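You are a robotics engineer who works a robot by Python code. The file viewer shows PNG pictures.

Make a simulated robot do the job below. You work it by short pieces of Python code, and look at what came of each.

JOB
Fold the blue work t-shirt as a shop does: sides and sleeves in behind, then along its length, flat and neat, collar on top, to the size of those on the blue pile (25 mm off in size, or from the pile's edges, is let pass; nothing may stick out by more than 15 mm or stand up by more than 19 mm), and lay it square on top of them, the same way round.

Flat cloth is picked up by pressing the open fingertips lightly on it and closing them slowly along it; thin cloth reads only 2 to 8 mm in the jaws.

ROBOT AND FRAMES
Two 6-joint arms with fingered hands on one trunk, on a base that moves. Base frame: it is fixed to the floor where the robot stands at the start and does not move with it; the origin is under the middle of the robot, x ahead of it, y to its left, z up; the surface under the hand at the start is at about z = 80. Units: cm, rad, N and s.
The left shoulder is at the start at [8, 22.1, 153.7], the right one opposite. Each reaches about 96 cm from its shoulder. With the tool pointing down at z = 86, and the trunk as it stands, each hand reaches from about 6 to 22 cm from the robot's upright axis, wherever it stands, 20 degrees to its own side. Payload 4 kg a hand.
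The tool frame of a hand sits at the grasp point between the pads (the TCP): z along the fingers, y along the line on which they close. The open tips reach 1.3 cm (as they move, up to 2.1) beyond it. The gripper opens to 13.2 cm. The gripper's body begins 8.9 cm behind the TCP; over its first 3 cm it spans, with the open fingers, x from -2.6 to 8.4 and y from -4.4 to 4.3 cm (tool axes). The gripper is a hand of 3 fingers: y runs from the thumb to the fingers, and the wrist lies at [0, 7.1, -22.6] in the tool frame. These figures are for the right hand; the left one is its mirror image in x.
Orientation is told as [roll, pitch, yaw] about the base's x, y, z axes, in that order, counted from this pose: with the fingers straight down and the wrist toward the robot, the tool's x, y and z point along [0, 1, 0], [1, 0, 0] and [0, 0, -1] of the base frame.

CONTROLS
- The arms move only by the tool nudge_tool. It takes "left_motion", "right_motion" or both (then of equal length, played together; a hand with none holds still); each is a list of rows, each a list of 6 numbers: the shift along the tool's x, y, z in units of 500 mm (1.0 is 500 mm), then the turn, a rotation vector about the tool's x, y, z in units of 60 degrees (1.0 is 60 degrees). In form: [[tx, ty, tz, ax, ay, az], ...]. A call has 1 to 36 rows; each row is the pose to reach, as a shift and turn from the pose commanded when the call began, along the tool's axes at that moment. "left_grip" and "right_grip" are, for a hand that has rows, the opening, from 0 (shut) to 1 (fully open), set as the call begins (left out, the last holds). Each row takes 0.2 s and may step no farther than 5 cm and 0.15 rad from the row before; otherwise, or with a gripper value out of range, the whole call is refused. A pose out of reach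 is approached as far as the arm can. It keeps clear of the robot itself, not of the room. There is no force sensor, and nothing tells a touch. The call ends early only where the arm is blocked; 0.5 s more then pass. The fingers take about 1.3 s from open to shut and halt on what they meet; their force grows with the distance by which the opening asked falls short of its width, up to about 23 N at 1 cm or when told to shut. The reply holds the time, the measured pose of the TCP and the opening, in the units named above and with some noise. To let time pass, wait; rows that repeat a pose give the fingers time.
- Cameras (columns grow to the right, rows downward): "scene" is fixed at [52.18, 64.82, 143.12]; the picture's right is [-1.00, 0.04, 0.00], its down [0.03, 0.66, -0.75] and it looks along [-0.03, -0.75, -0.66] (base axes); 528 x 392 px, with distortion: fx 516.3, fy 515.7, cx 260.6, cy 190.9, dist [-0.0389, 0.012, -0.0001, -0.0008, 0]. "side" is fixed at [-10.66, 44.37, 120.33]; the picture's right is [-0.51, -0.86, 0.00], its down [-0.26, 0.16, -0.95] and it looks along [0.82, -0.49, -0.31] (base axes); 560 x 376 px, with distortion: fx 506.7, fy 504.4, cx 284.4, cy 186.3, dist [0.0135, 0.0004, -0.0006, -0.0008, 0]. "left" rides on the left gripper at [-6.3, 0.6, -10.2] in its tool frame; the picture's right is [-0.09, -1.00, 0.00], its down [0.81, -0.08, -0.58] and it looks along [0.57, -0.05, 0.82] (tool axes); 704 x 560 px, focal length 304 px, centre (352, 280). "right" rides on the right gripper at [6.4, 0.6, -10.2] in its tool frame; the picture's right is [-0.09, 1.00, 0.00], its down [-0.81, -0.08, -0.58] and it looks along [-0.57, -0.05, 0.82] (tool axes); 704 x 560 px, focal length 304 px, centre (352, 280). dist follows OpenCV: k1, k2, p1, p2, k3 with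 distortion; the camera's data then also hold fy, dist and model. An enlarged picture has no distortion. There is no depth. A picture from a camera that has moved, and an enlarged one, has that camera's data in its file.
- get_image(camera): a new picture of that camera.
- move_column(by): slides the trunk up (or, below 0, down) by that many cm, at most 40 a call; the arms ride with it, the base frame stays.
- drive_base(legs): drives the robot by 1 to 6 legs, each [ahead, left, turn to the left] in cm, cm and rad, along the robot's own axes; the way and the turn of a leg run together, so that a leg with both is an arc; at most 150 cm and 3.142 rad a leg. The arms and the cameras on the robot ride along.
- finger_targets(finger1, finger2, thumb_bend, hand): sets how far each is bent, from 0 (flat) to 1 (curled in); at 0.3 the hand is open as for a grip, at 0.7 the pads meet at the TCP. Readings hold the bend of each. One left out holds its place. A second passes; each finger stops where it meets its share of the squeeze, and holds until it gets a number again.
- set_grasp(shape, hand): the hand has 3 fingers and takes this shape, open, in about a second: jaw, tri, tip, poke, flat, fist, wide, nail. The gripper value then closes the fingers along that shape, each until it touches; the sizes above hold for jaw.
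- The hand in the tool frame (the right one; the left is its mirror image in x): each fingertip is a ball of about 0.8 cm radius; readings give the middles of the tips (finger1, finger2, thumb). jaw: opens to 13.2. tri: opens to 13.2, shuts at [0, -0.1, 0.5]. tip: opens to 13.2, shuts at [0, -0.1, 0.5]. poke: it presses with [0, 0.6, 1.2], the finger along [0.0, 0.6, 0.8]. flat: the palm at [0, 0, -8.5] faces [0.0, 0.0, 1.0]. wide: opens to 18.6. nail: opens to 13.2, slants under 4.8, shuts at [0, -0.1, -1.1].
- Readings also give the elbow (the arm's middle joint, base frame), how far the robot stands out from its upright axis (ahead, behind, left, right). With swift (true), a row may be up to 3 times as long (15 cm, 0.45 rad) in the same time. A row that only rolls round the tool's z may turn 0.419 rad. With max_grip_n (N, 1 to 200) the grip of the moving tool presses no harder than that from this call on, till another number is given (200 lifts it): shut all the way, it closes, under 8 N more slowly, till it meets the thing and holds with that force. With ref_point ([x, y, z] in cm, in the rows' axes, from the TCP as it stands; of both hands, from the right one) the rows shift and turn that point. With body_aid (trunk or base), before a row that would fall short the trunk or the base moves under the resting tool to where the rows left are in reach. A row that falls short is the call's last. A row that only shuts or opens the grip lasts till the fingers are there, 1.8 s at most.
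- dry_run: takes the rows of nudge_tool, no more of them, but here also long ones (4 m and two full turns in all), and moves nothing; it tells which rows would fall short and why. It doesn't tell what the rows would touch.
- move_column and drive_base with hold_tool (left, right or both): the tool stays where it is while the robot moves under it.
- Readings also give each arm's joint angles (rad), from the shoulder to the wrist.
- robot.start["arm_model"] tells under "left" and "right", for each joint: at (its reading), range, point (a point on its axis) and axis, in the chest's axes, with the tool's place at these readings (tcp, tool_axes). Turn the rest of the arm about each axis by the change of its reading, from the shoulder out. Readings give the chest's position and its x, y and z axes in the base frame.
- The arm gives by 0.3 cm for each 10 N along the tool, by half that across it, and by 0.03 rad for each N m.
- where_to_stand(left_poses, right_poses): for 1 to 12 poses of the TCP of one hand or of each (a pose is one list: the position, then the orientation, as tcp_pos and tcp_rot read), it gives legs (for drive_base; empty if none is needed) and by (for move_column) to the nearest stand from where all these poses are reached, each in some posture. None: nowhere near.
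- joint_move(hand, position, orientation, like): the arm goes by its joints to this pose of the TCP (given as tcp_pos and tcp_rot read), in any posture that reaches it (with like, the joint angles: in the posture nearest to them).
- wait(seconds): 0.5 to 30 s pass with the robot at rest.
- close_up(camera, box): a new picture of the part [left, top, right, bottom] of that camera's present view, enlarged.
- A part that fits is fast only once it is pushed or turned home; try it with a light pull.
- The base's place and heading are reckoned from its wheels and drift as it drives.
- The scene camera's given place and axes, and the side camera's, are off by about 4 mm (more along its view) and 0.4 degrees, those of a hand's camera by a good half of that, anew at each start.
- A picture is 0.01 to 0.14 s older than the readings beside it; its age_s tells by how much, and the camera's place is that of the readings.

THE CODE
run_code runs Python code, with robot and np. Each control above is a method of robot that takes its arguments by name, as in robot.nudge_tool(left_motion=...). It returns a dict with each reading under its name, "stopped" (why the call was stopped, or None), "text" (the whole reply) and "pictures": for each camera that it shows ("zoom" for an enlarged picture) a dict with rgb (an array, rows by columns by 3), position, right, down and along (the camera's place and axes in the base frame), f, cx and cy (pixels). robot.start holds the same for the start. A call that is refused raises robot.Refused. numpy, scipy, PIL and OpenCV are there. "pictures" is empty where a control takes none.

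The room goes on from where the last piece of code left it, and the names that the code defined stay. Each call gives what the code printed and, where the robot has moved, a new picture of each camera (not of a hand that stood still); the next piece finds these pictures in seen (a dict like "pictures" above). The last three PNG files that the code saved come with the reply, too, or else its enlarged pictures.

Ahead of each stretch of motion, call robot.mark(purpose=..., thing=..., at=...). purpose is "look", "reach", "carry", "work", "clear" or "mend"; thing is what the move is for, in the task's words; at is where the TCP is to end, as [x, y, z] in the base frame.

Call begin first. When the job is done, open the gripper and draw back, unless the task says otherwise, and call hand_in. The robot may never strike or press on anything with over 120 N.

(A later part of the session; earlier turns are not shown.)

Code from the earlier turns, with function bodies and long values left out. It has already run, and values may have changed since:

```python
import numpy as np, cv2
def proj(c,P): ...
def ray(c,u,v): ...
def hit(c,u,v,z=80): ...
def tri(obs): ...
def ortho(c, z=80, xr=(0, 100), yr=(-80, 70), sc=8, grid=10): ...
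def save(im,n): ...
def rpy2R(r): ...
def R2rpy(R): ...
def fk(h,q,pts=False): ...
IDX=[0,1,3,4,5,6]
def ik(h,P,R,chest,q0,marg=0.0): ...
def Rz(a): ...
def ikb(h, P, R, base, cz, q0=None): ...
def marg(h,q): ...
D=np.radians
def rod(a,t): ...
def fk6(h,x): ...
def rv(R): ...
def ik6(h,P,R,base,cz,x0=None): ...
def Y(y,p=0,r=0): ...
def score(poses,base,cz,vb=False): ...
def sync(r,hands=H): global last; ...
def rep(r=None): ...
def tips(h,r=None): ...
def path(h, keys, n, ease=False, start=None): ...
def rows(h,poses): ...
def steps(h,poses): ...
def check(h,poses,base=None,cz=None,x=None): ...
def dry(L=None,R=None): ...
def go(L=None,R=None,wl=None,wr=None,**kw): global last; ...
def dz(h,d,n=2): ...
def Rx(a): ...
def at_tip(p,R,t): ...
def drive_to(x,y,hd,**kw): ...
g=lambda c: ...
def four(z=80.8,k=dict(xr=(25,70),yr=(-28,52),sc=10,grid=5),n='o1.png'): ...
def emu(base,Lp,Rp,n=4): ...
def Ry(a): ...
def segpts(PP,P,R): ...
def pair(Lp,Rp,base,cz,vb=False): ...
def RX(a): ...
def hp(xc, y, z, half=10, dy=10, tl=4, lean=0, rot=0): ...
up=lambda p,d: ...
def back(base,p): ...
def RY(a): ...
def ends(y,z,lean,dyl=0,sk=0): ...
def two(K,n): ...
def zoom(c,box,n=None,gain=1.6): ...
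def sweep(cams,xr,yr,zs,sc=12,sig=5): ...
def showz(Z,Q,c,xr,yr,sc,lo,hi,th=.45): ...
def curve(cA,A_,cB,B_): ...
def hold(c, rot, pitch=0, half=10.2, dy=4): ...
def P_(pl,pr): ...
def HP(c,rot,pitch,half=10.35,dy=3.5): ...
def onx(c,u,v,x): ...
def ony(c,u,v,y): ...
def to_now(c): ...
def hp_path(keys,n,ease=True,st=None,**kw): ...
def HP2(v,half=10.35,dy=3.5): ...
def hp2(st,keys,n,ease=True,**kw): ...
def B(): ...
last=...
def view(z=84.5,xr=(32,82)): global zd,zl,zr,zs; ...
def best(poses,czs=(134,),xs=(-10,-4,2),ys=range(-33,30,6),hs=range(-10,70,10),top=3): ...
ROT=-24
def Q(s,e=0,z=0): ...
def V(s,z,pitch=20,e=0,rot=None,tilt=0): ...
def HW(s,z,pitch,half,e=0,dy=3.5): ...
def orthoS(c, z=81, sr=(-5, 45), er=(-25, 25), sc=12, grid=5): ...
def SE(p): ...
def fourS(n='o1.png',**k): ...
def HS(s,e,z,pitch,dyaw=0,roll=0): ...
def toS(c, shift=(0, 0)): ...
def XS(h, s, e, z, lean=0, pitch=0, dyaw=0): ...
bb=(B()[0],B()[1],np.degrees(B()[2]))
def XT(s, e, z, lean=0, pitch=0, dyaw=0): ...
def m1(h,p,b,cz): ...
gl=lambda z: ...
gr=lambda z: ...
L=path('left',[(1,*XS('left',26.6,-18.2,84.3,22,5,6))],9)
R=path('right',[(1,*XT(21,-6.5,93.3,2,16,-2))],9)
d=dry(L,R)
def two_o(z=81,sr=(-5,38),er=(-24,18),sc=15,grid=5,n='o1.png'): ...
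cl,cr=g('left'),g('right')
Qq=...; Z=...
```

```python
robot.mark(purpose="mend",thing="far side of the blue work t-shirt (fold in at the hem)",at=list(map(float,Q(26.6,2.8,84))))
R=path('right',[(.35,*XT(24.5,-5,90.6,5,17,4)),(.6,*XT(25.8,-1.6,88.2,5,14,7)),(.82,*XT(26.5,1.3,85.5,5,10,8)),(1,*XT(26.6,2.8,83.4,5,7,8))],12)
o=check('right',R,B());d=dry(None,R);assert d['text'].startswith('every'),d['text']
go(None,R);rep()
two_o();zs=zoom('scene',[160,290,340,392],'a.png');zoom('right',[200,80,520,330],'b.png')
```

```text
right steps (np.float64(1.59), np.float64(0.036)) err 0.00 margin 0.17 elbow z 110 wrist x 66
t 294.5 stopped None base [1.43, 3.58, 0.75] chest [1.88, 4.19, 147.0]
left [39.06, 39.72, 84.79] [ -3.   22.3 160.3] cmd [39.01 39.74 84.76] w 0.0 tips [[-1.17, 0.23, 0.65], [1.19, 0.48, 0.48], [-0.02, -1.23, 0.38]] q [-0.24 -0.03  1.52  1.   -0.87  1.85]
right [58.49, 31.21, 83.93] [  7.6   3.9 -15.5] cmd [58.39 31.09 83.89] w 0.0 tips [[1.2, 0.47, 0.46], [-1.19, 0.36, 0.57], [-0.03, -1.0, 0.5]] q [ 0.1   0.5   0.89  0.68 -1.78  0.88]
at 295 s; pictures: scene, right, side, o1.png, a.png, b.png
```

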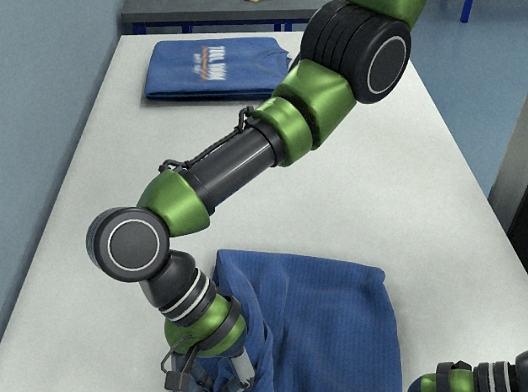

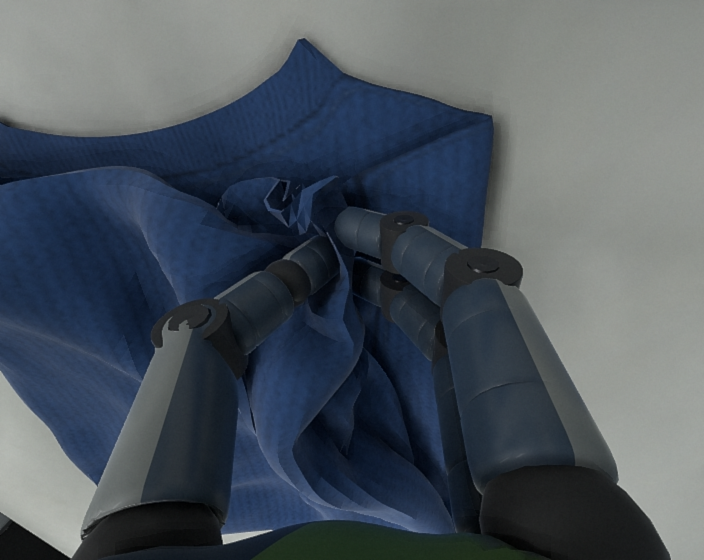

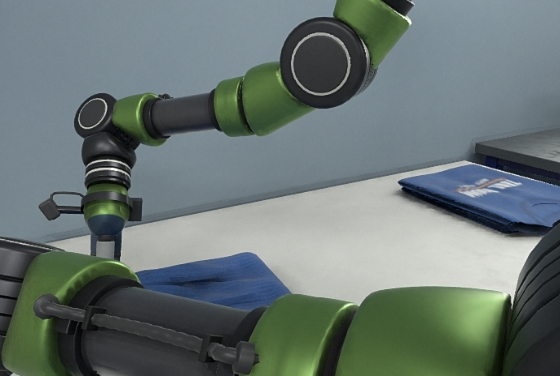

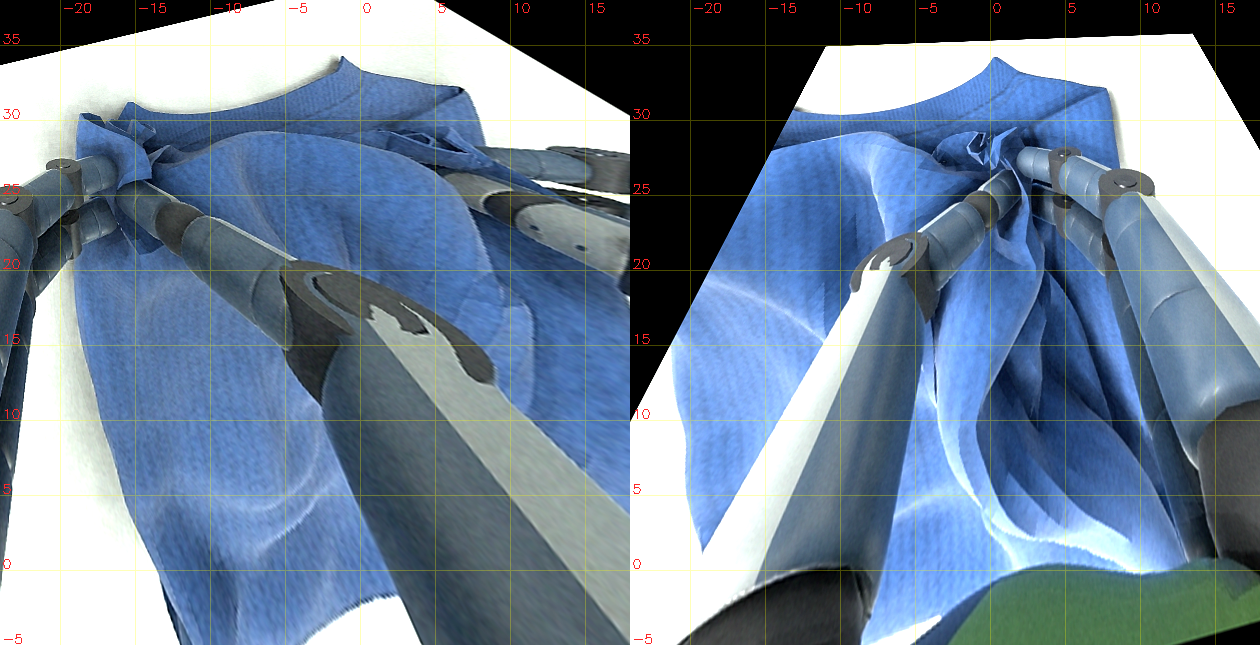

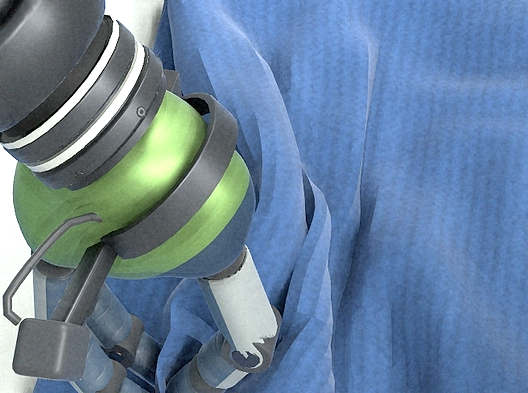

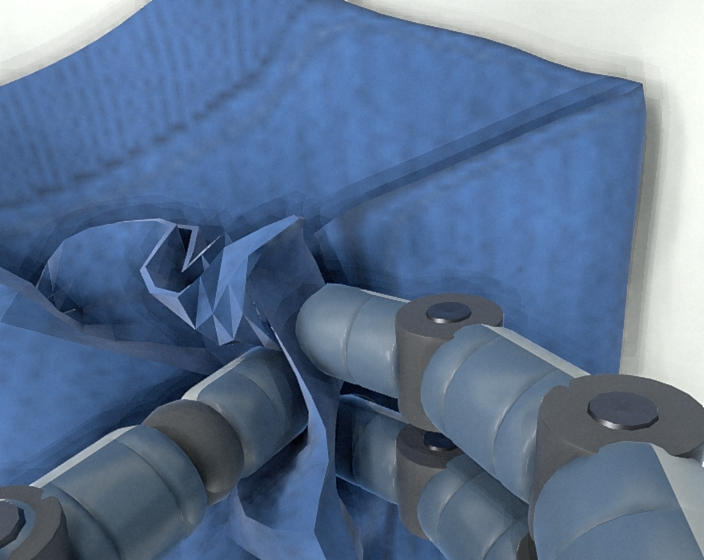

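```python
robot.mark(purpose="mend",thing="far side of the blue work t-shirt (draw it straight)",at=list(map(float,Q(29.3,6.3,84))))
R=path('right',[(.4,*XT(27.3,4.8,86,2,8,8)),(.75,*XT(29,6.4,85.2,0,8,8)),(1,*XT(29.3,6.5,83.3,0,7,8))],9)
o=check('right',R,B());d=dry(None,R);assert d['text'].startswith('every'),d['text']
go(None,R);rep()
two_o();zs=zoom('scene',[150,230,410,392],'a.png')
```

```text
right steps (np.float64(1.27), np.float64(0.017)) err 0.01 margin 0.18 elbow z 115 wrist x 69
t 297.3 stopped None base [1.43, 3.58, 0.75] chest [1.89, 4.21, 147.0]
left [39.07, 39.72, 84.78] [ -3.   22.3 160.3] cmd [39.01 39.74 84.76] w 0.0 tips [[-1.17, 0.23, 0.65], [1.19, 0.48, 0.48], [-0.02, -1.23, 0.38]] q [-0.24 -0.03  1.52  1.   -0.87  1.85]
right [62.91, 32.15, 83.82] [  6.9  -1.1 -16.2] cmd [62.83 32.07 83.8 ] w 0.0 tips [[1.2, 0.47, 0.46], [-1.19, 0.36, 0.57], [-0.03, -1.0, 0.5]] q [ 0.11  0.62  0.69  0.59 -1.67  0.83]
at 297 s; pictures: scene, right, side, o1.png, a.png
```

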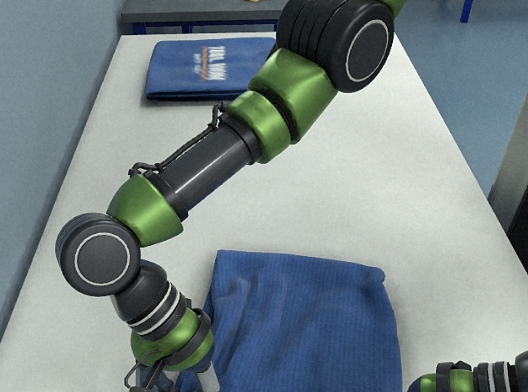

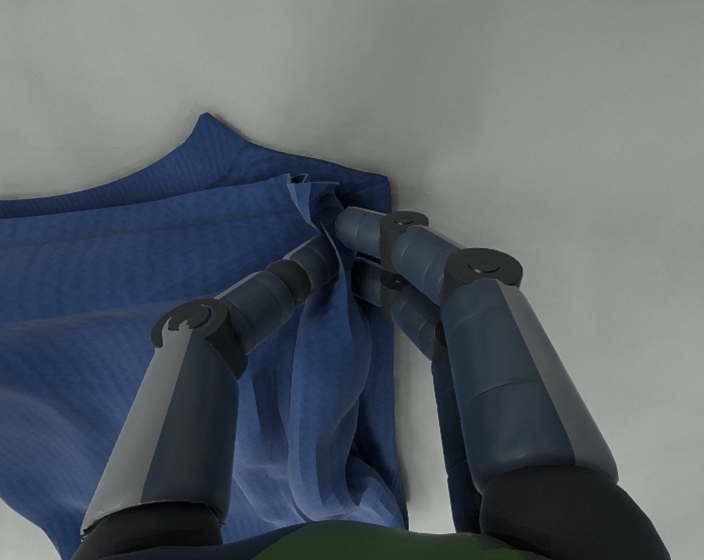

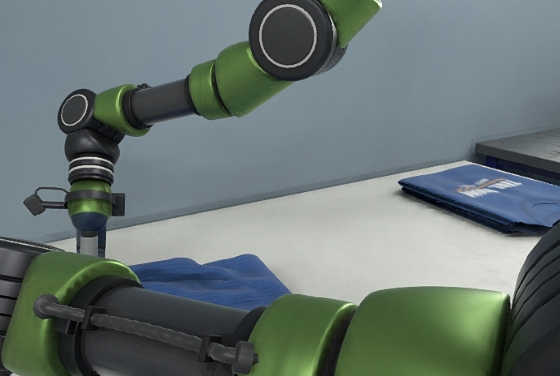

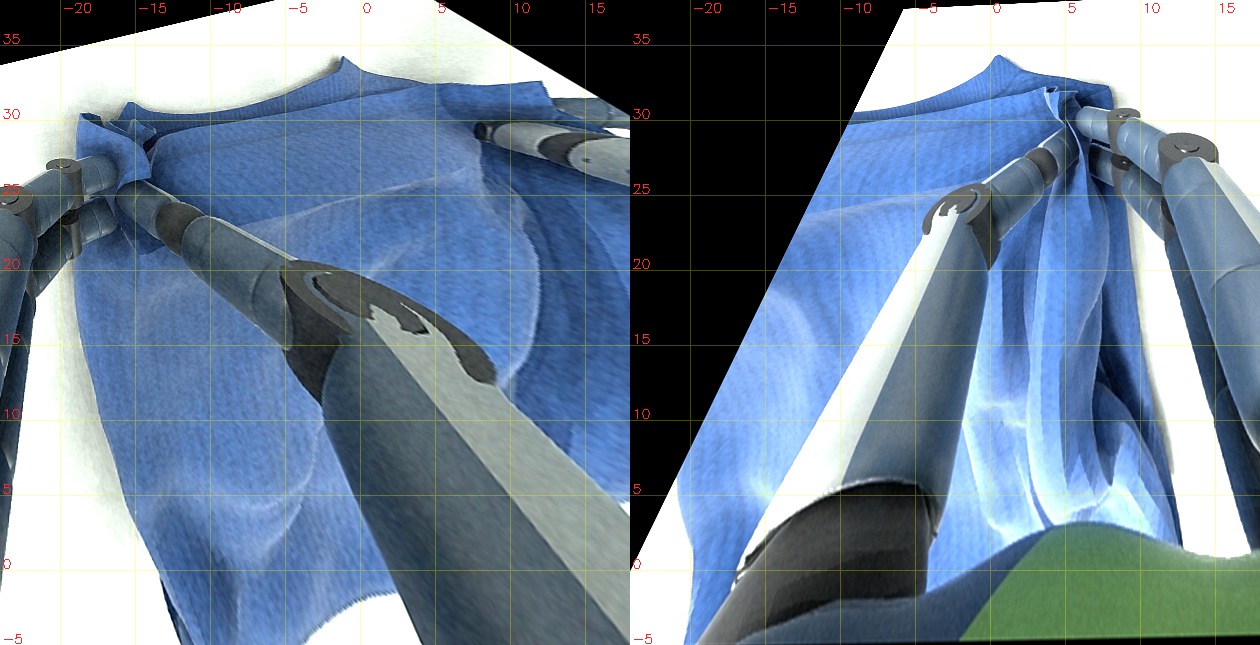

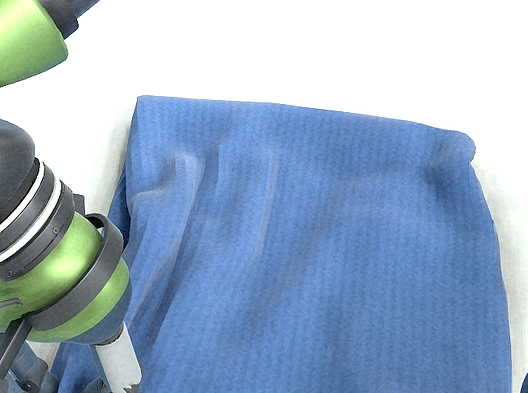

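```python
robot.mark(purpose="clear",thing="hem of the blue work t-shirt",at=list(map(float,Q(29,8,96))))
R=path('right',[(1,*XT(29,5.2,83.2,3,6,8))],3);L=path('left',[(1,*XS('left',26.8,-17.8,82.7,10,3,8))],3)
go(L,R)
R=[R[-1]]*2+path('right',[(.3,*XT(29,10.2,83.9,0,6,8)),(.5,*XT(29,11.2,87,-3,10,6)),(1,*XT(28,7,96,-6,16,0))],11)
L=[L[-1]]*3+path('left',[(.4,*XS('left',26.8,-18,87,6,3,8)),(1,*XS('left',28,-17,95,0,8,8))],10)
d=dry(L,R);assert d['text'].startswith('every'),d['text']
go(L,R,4.6,4.6);rep()
two_o(z=81.5);zs=zoom('scene',[150,230,410,392],'a.png');zoom('left',[230,80,490,290],'b.png')
```

```text
t 302.3 stopped None base [1.43, 3.58, 0.75] chest [1.86, 4.15, 146.99]
left [40.84, 40.34, 95.49] [ -7.9   1.  163.9] cmd [40.83 40.43 95.5 ] w 4.6 tips [[-1.15, 3.08, 0.55], [1.23, 3.1, 0.52], [0.0, -3.27, 0.36]] q [-0.42  0.14  1.76  0.31 -1.24  2.48]
right [62.72, 30.63, 96.52] [ 16.   -5.9 -25.6] cmd [62.68 30.63 96.48] w 4.6 tips [[1.27, 3.05, 0.47], [-1.23, 3.11, 0.53], [0.02, -3.15, 0.46]] q [ 0.13  0.37  1.47  0.67 -1.87  1.15]
at 302 s; pictures: scene, right, left, side, o1.png, a.png, b.png
```

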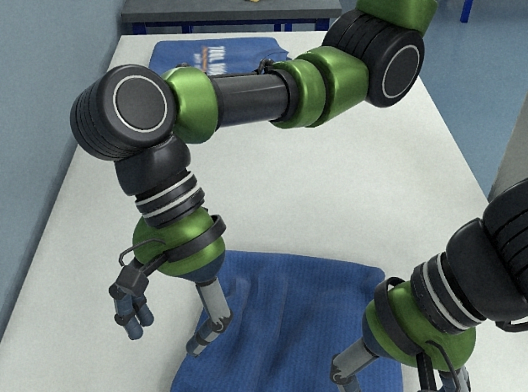

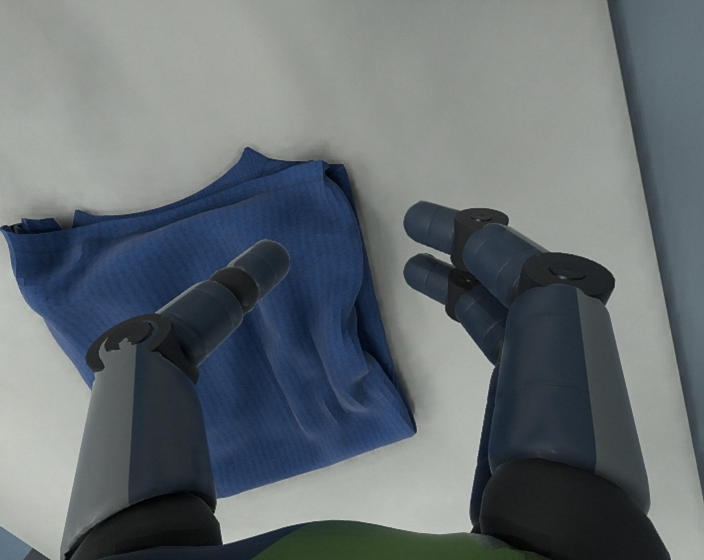

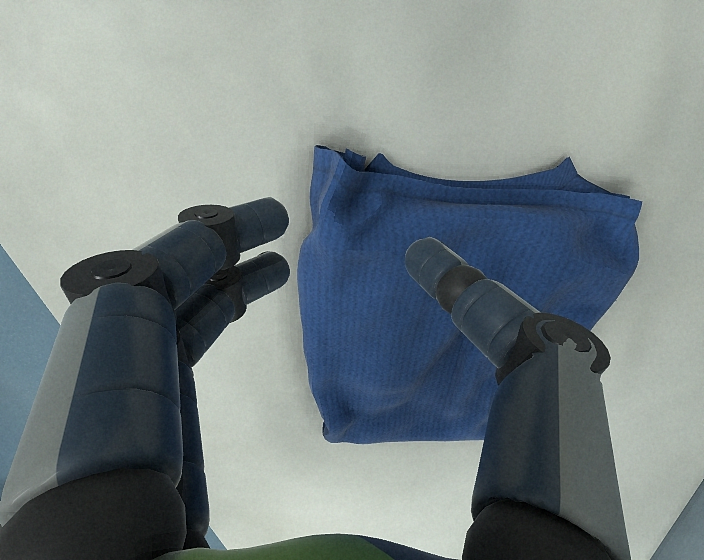

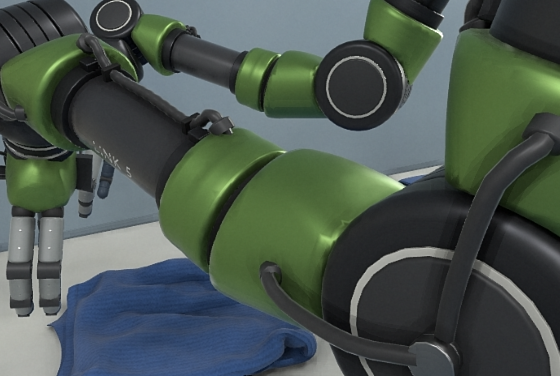

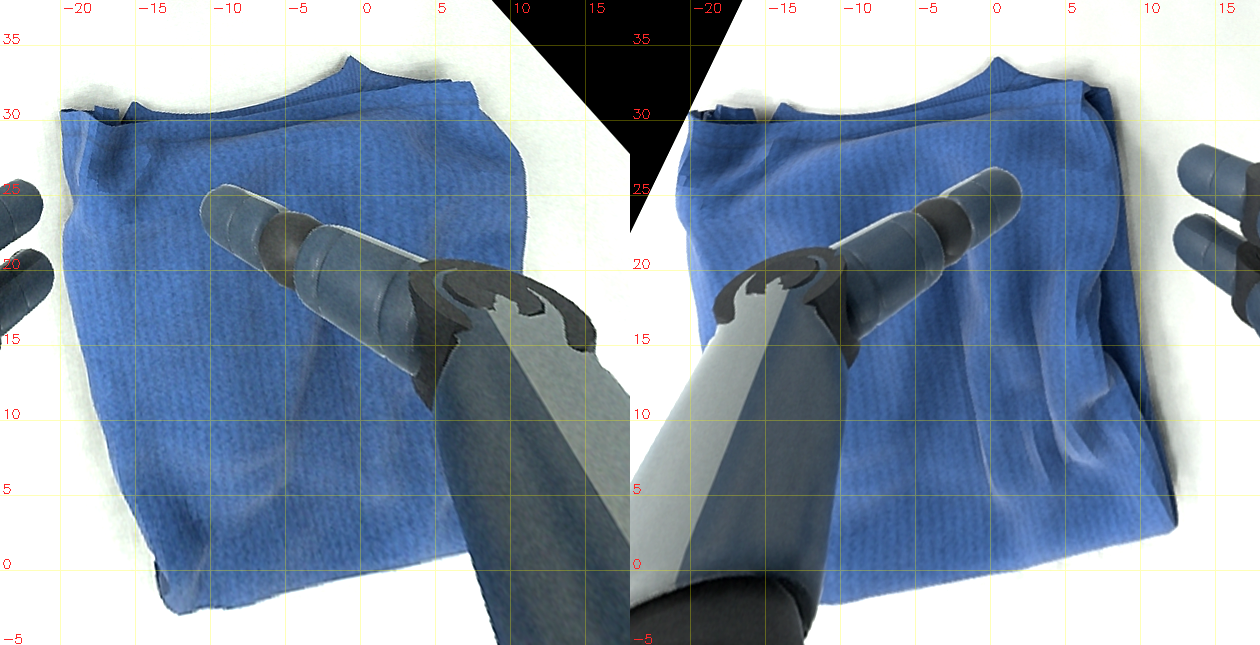

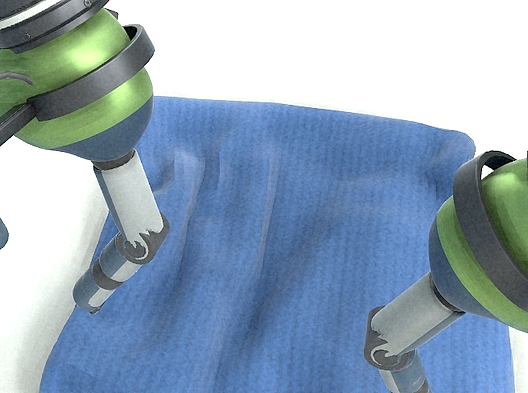

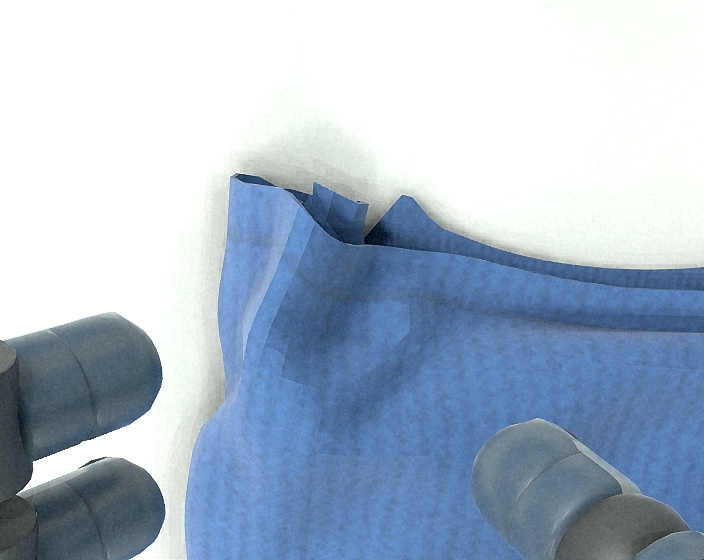

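```python
N0=Q(-0.3,-0.4,0);ROT=ROT+10.5;dv=Rz(D(ROT))@[0,1,0];ev=Rz(D(ROT))@[1,0,0];print(N0,ROT)
C_l=zoom('left',[270,120,680,460],gain=1);C_r=zoom('right',[0,130,440,510],gain=1);C_s=zoom('scene',[150,230,410,392],gain=1)
xr=(-2,36);yr=(-16,17)
Z,Qq=sweep([toS(C_l),toS(C_r)],xr,yr,np.arange(80.3,87,.1),sc=16,sig=8)
i1=showz(Z,Qq,None,xr,yr,16,80.3,86,.3)
save(cv2.resize(np.hstack([i1,orthoS(C_r,z=82.3,sr=xr,er=(-17,16),sc=16,grid=2)]),None,fx=1.3,fy=1.3),'o1.png')
zoom('right',[0,195,110,280],'a.png');zoom('side',[50,245,330,376],'b.png')
```

```text
[44.51  7.89  0.  ] -13.5
at 302 s; pictures: o1.png, a.png, b.png
```

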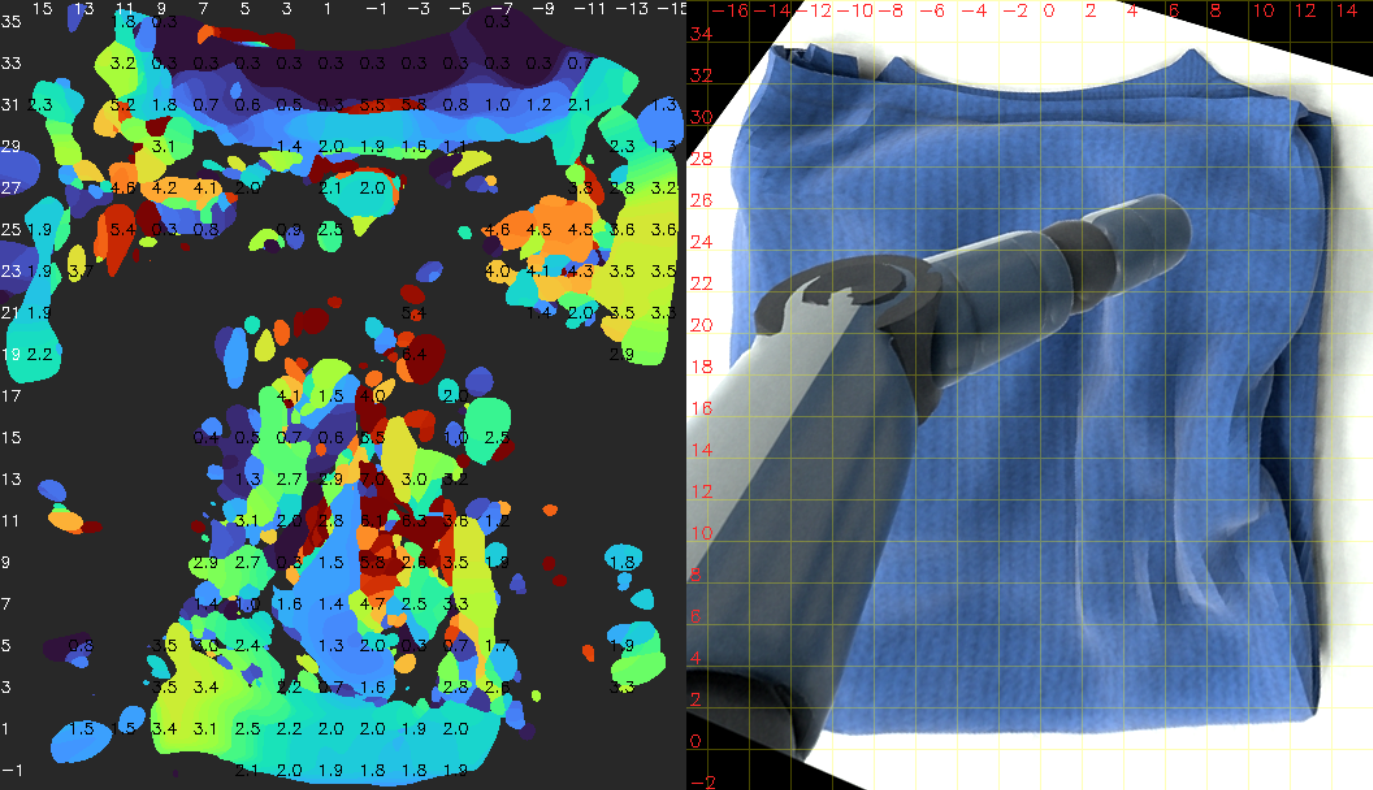

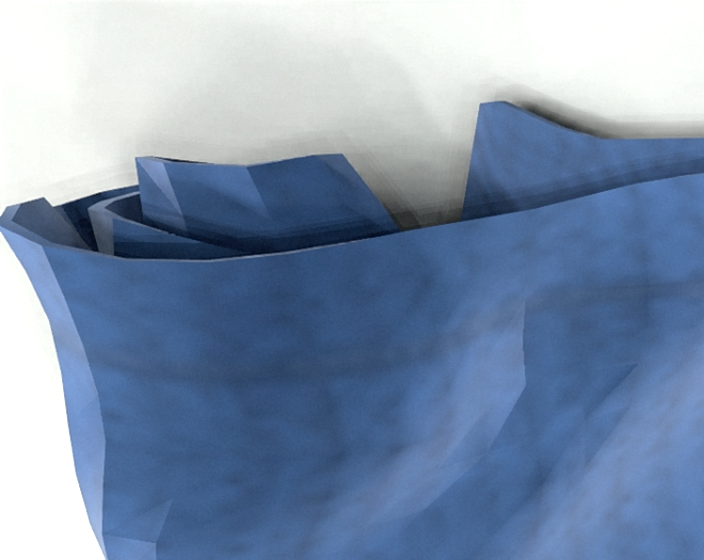

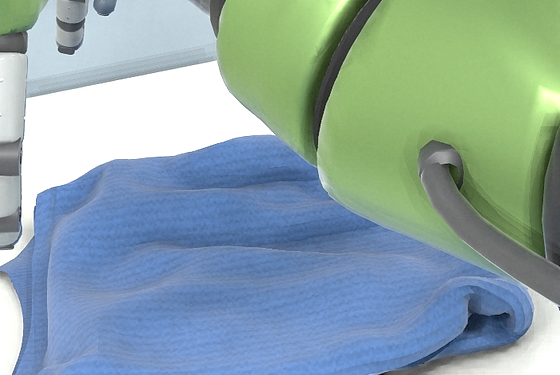

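```python
b0=np.array(B()[:2])
for db in (35,):
  for off in (0,-5):
    b1=b0-db*dv[:2]+off*ev[:2]
    for cz in (147,153):
      print(b1.round(1),cz)
      for ln,p in ((-5,10),(-12,20),(-20,25)):
        print('   ',(ln,p),'grip/lift',[m1('right',XT(s,11.5,z,ln,p,-5),bb,cz) for s,z in ((29.7,82.4),(24,92),(17,100))],[m1('left',XS('left',s,-11,z,0,p),bb,cz) for s,z in ((31.5,83.3),(24,92),(17,100))],
          'lay',[np.round(pair(XS('left',s,-12,z,0,p),XT(s,12,z,ln,p,-5),(*b1,43),cz),2).tolist() for s,z in ((-18,100),(-25,92),(-30,83))])
zoom('right',[270,135,400,240],'a.png');zoom('left',[290,125,410,220],'b.png')
```

```text
[ -6.3 -29.9] 147
    (-5, 10) grip/lift [0.44, 0.07, -8.22] [0.57, 0.32, 0.13] lay [[-8.23, 22.43], [-5.32, 19.68], [0.02, 18.5]]
    (-12, 20) grip/lift [0.55, 0.22, -1.96] [0.49, 0.26, 0.11] lay [[-2.03, 20.85], [-4.2, 17.91], [0.14, 15.72]]
    (-20, 25) grip/lift [0.7, 0.38, 0.11] [0.42, 0.22, 0.09] lay [[0.1, 19.4], [-3.03, 16.69], [0.2, 14.34]]
[ -6.3 -29.9] 153
    (-5, 10) grip/lift [-24.57, 0.21, -3.09] [0.66, 0.35, 0.13] lay [[-3.1, 22.58], [-3.15, 20.51], [0.09, 20.43]]
    (-12, 20) grip/lift [0.41, 0.36, 0.08] [0.51, 0.24, 0.07] lay [[0.08, 20.89], [-1.83, 18.6], [0.27, 17.84]]
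    (-20, 25) grip/lift [0.59, 0.53, 0.25] [0.4, 0.17, 0.03] lay [[0.04, 19.58], [0.0, 17.11], [0.34, 16.25]]
[-11.2 -28.7] 147
    (-5, 10) grip/lift [0.44, 0.07, -8.22] [0.57, 0.32, 0.13] lay [[-8.42, 20.97], [-5.61, 18.3], [0.0, 17.2]]
    (-12, 20) grip/lift [0.55, 0.22, -1.96] [0.49, 0.26, 0.11] lay [[-2.65, 19.5], [-4.38, 16.39], [0.12, 14.29]]
    (-20, 25) grip/lift [0.7, 0.38, 0.11] [0.42, 0.22, 0.09] lay [[0.08, 17.91], [-3.33, 15.12], [0.18, 12.97]]
[-11.2 -28.7] 153
    (-5, 10) grip/lift [-24.57, 0.21, -3.09] [0.66, 0.35, 0.13] lay [[-3.24, 21.1], [-3.3, 19.35], [0.08, 19.61]]
    (-12, 20) grip/lift [0.41, 0.36, 0.08] [0.51, 0.24, 0.07] lay [[0.06, 19.58], [-2.03, 16.95], [0.26, 16.87]]
    (-20, 25) grip/lift [0.59, 0.53, 0.25] [0.4, 0.17, 0.03] lay [[0.03, 18.1], [-0.31, 15.38], [0.34, 15.17]]
at 302 s; pictures: a.png, b.png
```

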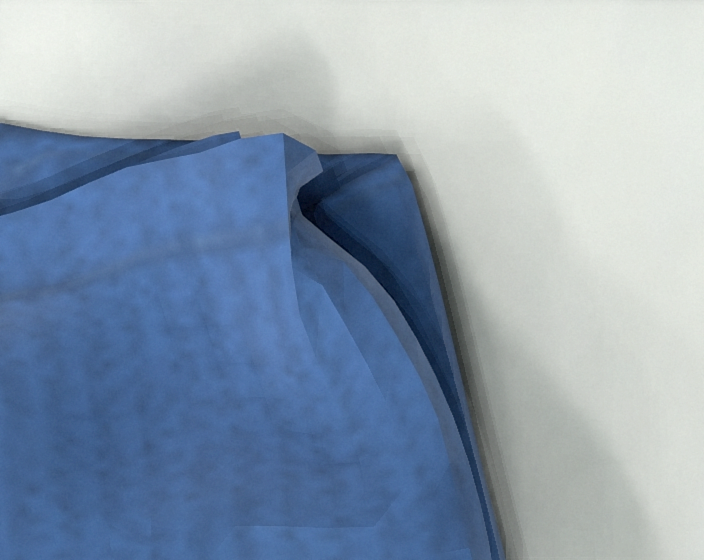

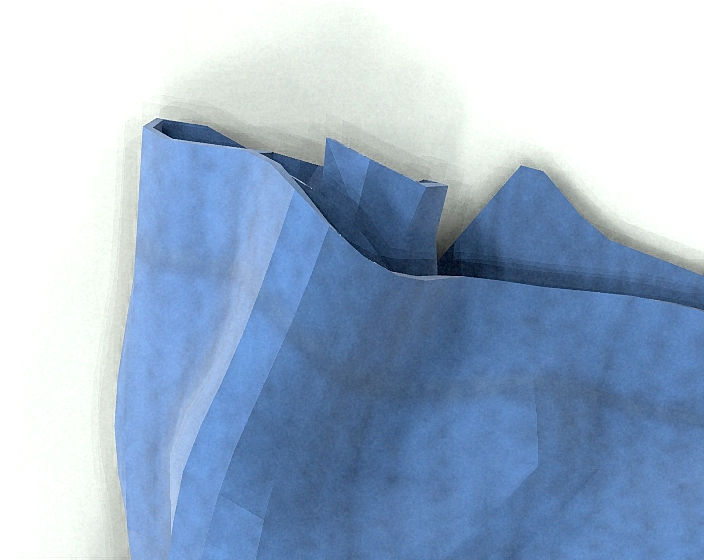

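```python
zl=zoom('left',[290,125,410,220]);zr=zoom('right',[0,195,110,280]);zrr=zoom('right',[270,135,400,240]);zl2=zoom('left',[560,150,660,240],'b.png')
for a,b_ in (((146,126),(3,210)),((262,153),(85,252)),((327,138),(136,158)),((446,185),(343,155)),((525,167),(485,103)),((400,275),(330,238))):
    p,res=tri([(zl,*a),(zr,*b_)]);print(SE(p),np.round(res,2))
cl,cr=g('left'),g('right')
for a,b_ in (((641,201),(322,160)),((630,197),(314,160)),((570,157),(248,148))):
    p,res=tri([(cl,*a),(cr,*b_)]);print('far',SE(p),np.round(res,2))
print(SE(hit(cr,343,164,80.7)))
for b1 in ((-6.3,-29.9,43),(-11,-29,43),(-11,-32,38)):
  for cz in (147,140):
    print(b1,cz,[np.round(pair(XS('left',s,-12,z,0,p),HS(s,10,z,pp,3),b1,cz),2).tolist() for s,z,p,pp in ((-16,100,10,20),(-24,92,15,20),(-30.5,83,20,20))],[np.round(pair(HS(s,-12,z,pp,-3),HS(s,10,z,pp,3),b1,cz),2).tolist() for s,z,p,pp in ((-16,100,10,20),(-24,92,15,20),(-30.5,83,20,20))])
print([m1('right',HS(s,9.5,z,p,3),bb,147) for s,z,p in ((29,83,-15),(29,83,-8),(24,92,5),(17,100,20))])
```

```text
[ 33.95 -13.63  81.54] [0. 0.]
[ 33.43 -12.2   82.32] [0.33 0.33]
[ 33.95 -11.32  82.03] [0.01 0.01]
[33.38 -9.73 81.21] [0.01 0.01]
[33.57 -8.58 80.13] [0. 0.]
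[ 32.38 -10.26  81.52] [0.11 0.11]
far [31.12 12.47 82.54] [0.02 0.02]
far [31.32 11.87 82.07] [0.01 0.01]
far [33.92  6.99 80.3 ] [0.06 0.06]
[30.39 14.05 80.7 ]
(-6.3, -29.9, 43) 147 [[0.18, 22.06], [-6.31, 20.78], [0.16, 15.67]] [[0.28, 15.55], [0.23, 11.16], [0.26, 8.72]]
(-6.3, -29.9, 43) 140 [[0.17, 22.06], [-7.84, 20.84], [0.04, 15.43]] [[0.19, 16.76], [0.14, 12.15], [0.14, 7.37]]
(-11, -29, 43) 147 [[0.16, 22.06], [-2.34, 19.75], [0.13, 14.76]] [[0.3, 14.33], [0.27, 10.0], [0.32, 8.07]]
(-11, -29, 43) 140 [[0.16, 22.06], [-0.89, 19.94], [0.02, 14.52]] [[0.21, 15.76], [0.18, 11.1], [0.2, 6.65]]
(-11, -32, 38) 147 [[0.21, 22.06], [-0.7, 21.72], [0.09, 17.94]] [[0.32, 15.69], [0.29, 12.27], [0.32, 10.26]]
(-11, -32, 38) 140 [[0.2, 22.06], [0.02, 21.75], [-0.65, 17.73]] [[0.23, 16.68], [0.19, 13.08], [0.2, 9.22]]
[0.53, 0.59, 0.64, 0.55]
at 302 s; pictures: b.png
```

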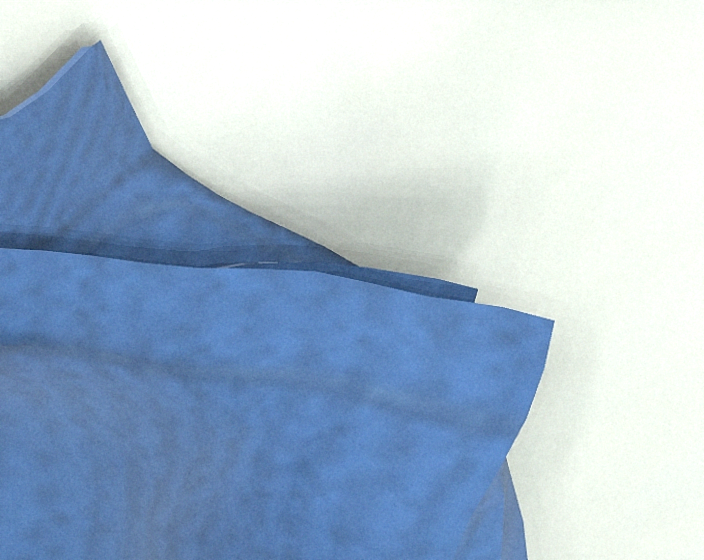

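```python
robot.mark(purpose="mend",thing="hem of the blue work t-shirt (open it out to refold)",at=list(map(float,Q(32,-12,82.8))))
def HB(s,e,z,pitch,dyaw=0,roll=0):
    P,Rm=HS(s,e,z,pitch,dyaw,roll);return (at_tip(P,Rm,(0,0,.5)),Rm)
P,Rm=HB(32,-13,95,-4,-6)
x,e,m,PP=ik6('left',P,Rm,B(),147);print(x,e,m)
like=np.zeros(7);like[IDX]=x
r=robot.joint_move(hand='left',position=list(map(float,P)),orientation=list(map(float,R2rpy(Rm))),like=list(map(float,like)));sync(r,['left'])
L=path('left',[(.7,*HB(32.3,-12,87,-10,-3)),(1,*HB(32.3,-12,82.15,-10,-3))],17)
R=path('right',[(.7,*HB(29.8,10.3,87.5,-11,3)),(1,*HB(29.8,10.3,82.4,-11,3))],17)
o=check('left',L,B());o2=check('right',R,B());d=dry(L,R);print(d['text']);assert d['text'].startswith('every')
go(L,R,4.2,4.2);rep();print([SE(p) for p in tips('left')],[SE(p) for p in tips('right')])
zoom('left',[170,70,530,356],'a.png');zoom('right',[170,70,530,356],'b.png')
```

```text
[-0.5   0.23  1.66 -0.51 -1.51 -2.22] 6.251658982012546e-05 0.49642056168350734
left steps (np.float64(1.03), np.float64(0.016)) err 0.01 margin 0.50 elbow z 111 wrist x 39
right steps (np.float64(1.08), np.float64(0.192)) err 0.00 margin 0.24 elbow z 113 wrist x 63
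every row is in reach
left fingertips at the last pose, as now bent (base frame): [[38.3, 39.6, 82.7], [40.6, 38.9, 82.7], [41.2, 45.2, 81.7]]
right fingertips at the last pose, as now bent (base frame): [[62.1, 31.3, 83.0], [59.8, 31.8, 83.1], [62.1, 37.6, 81.9]]
Traceback (most recent call last):
  File "code149", line 11, in <module>
    go(L,R,4.2,4.2);rep();print([SE(p) for p in tips('left')],[SE(p) for p in tips('right')])
    ~~^^^^^^^^^^^^^
  File "code8", line 45, in go
    r=robot.nudge_tool(**kw);last=r
Refused: row 1 steps farther than a row can; nothing moved
at 308 s; pictures: scene, left, side
```

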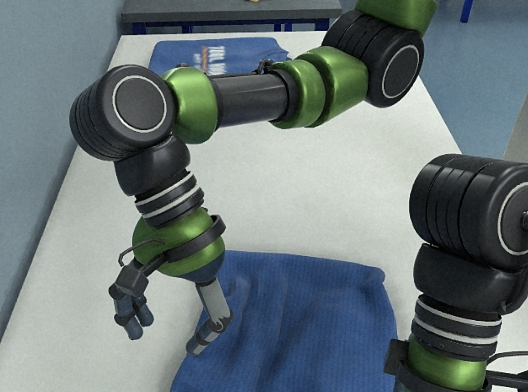

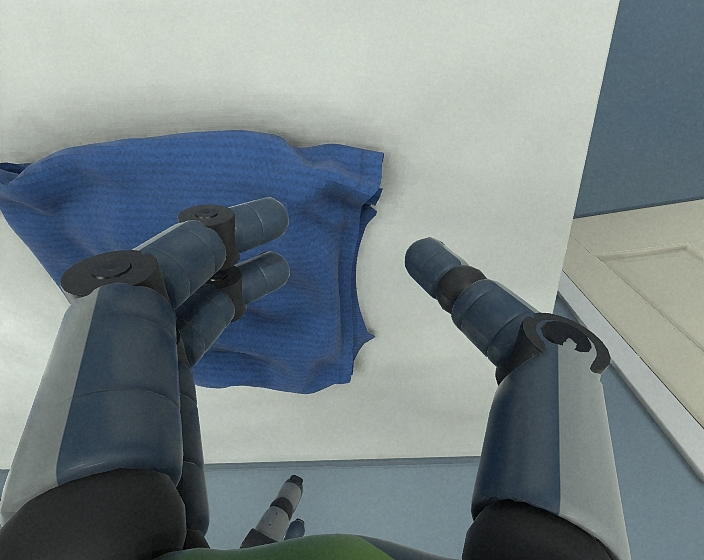

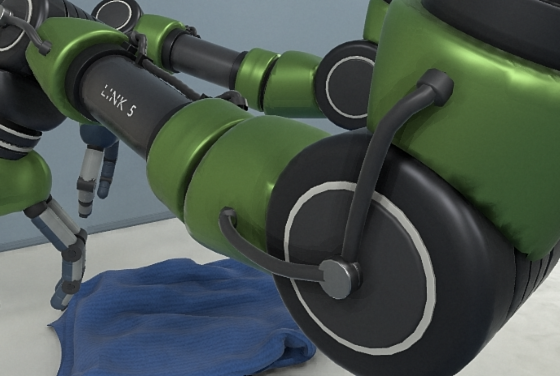

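```python
L=path('left',[(.7,*HB(32.3,-12,87,-10,-3)),(1,*HB(32.3,-12,82.15,-10,-3))],18)
R=path('right',[(.35,*HB(29,9,92,4,41,-3)),(.7,*HB(29.8,10.3,87.5,-10,6)),(1,*HB(29.8,10.3,82.4,-11,3))],18)
o=check('left',L,B());o2=check('right',R,B());d=dry(L,R);assert d['text'].startswith('every')
go(L,R,4.2,4.2);rep();print([SE(p) for p in tips('left')],[SE(p) for p in tips('right')])
zoom('left',[170,70,530,356],'a.png');zoom('right',[170,70,530,356],'b.png')
```

```text
left steps (np.float64(0.97), np.float64(0.015)) err 0.01 margin 0.50 elbow z 111 wrist x 39
right steps (np.float64(1.19), np.float64(0.131)) err 0.00 margin 0.19 elbow z 113 wrist x 64
t 312.1 stopped None base [1.43, 3.58, 0.75] chest [1.92, 4.21, 147.0]
left [40.29, 42.22, 82.65] [   0.4  -10.1 -106.3] cmd [40.4  42.18 82.64] w 4.29 tips [[-1.21, 2.87, 0.52], [1.21, 2.93, 0.6], [0.01, -2.92, 0.4]] q [-0.47  0.3   1.2  -0.46 -1.23 -2.04]
right [61.57, 34.66, 82.94] [  -0.6  -10.8 -100.4] cmd [61.51 34.55 82.89] w 4.14 tips [[1.24, 2.91, 0.61], [-1.16, 2.87, 0.51], [-0.03, -2.96, 0.34]] q [-0.03  0.5   0.9   0.34 -1.    2.42]
[array([ 29.54, -13.47,  82.63]), array([ 29.35, -11.05,  82.58]), array([ 35.2 , -11.97,  81.74])] [array([27.11, 11.73, 82.88]), array([27.04,  9.33, 82.99]), array([32.85, 10.15, 82.05])]
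at 312 s; pictures: scene, right, left, side, a.png, b.png
```

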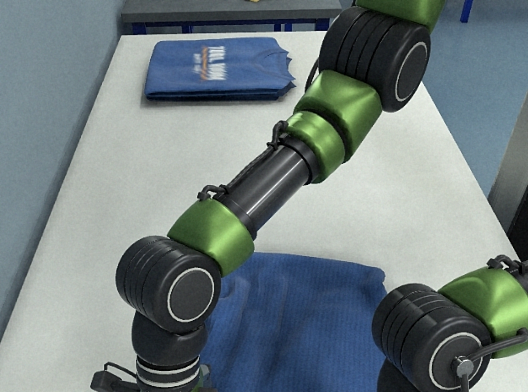

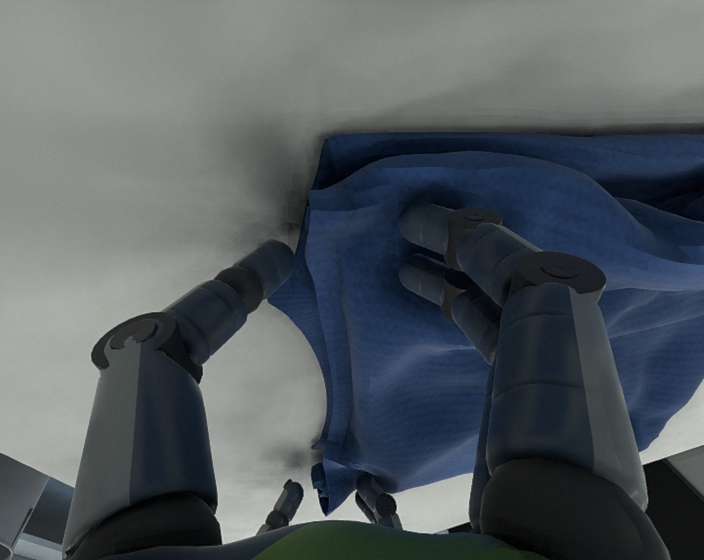

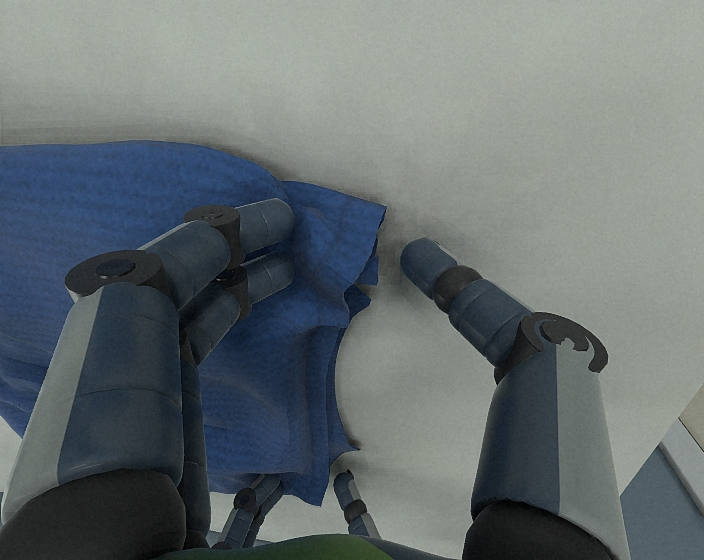

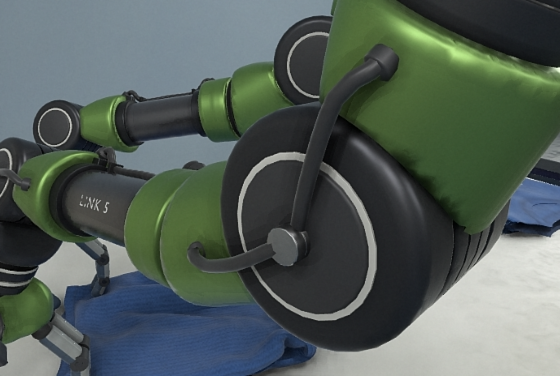

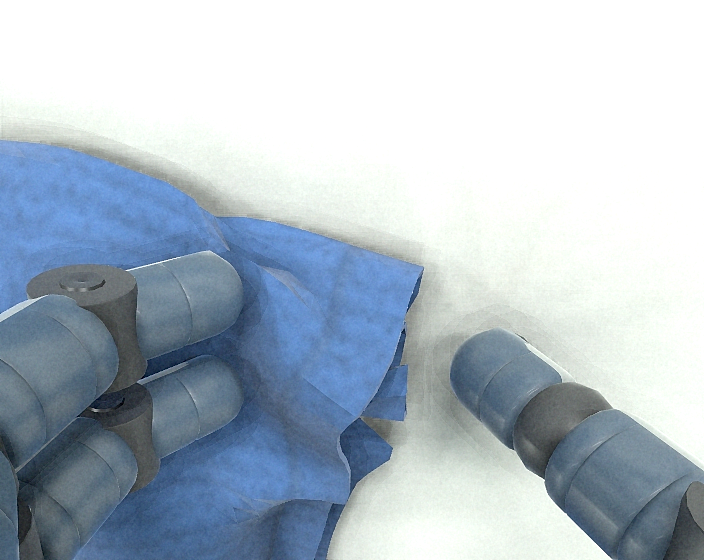

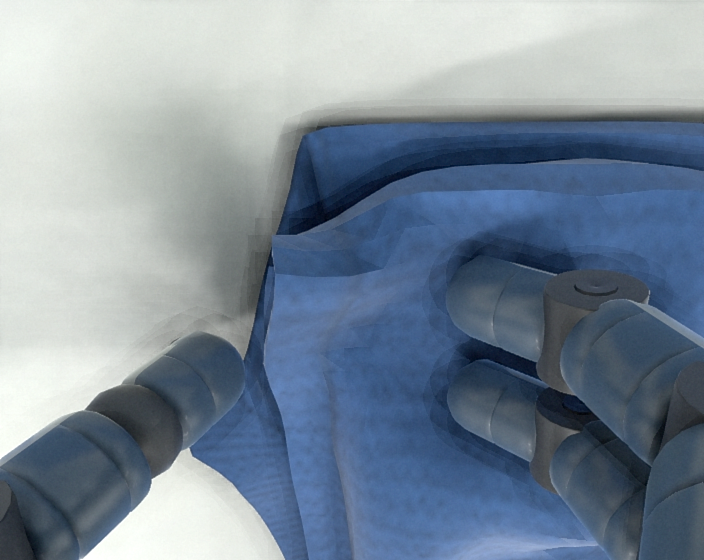

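```python
L=[HB(32.2,-12,82.0,-10,-3)]*6;R=[HB(29.7,10.3,82.15,-11,3)]*6
go(L,R,0,0,max_grip_n=6);print(last['left_grip_width'],last['right_grip_width'])
zoom('left',[200,110,500,350],'a.png');zoom('right',[200,110,500,350],'b.png')
L=path('left',[(1,*HB(29.7,-12,86.5,-3,-3))],5);R=path('right',[(1,*HB(27.4,10.3,86.5,-3,3))],5)
go(L,R,0,0,max_grip_n=10);rep()
```

```text
0.57 0.0
t 316.2 stopped None base [1.43, 3.58, 0.75] chest [1.89, 4.17, 147.0]
left [39.71, 39.66, 86.98] [  -0.2   -3.2 -106.4] cmd [39.78 39.59 87.  ] w 0.0 tips [[-1.23, 0.53, 0.73], [1.13, 0.45, 0.52], [0.03, -0.87, 0.46]] q [-0.57  0.22  1.42 -0.58 -1.36 -2.  ]
right [60.94, 32.22, 87.09] [   0.1   -3.1 -100.6] cmd [60.93 32.15 87.  ] w 0.0 tips [[1.24, 0.43, 0.57], [-1.17, 0.64, 0.63], [-0.04, -0.18, 0.45]] q [ 0.02  0.32  1.29  0.42 -1.11  2.39]
at 316 s; pictures: scene, right, left, side, a.png, b.png
```

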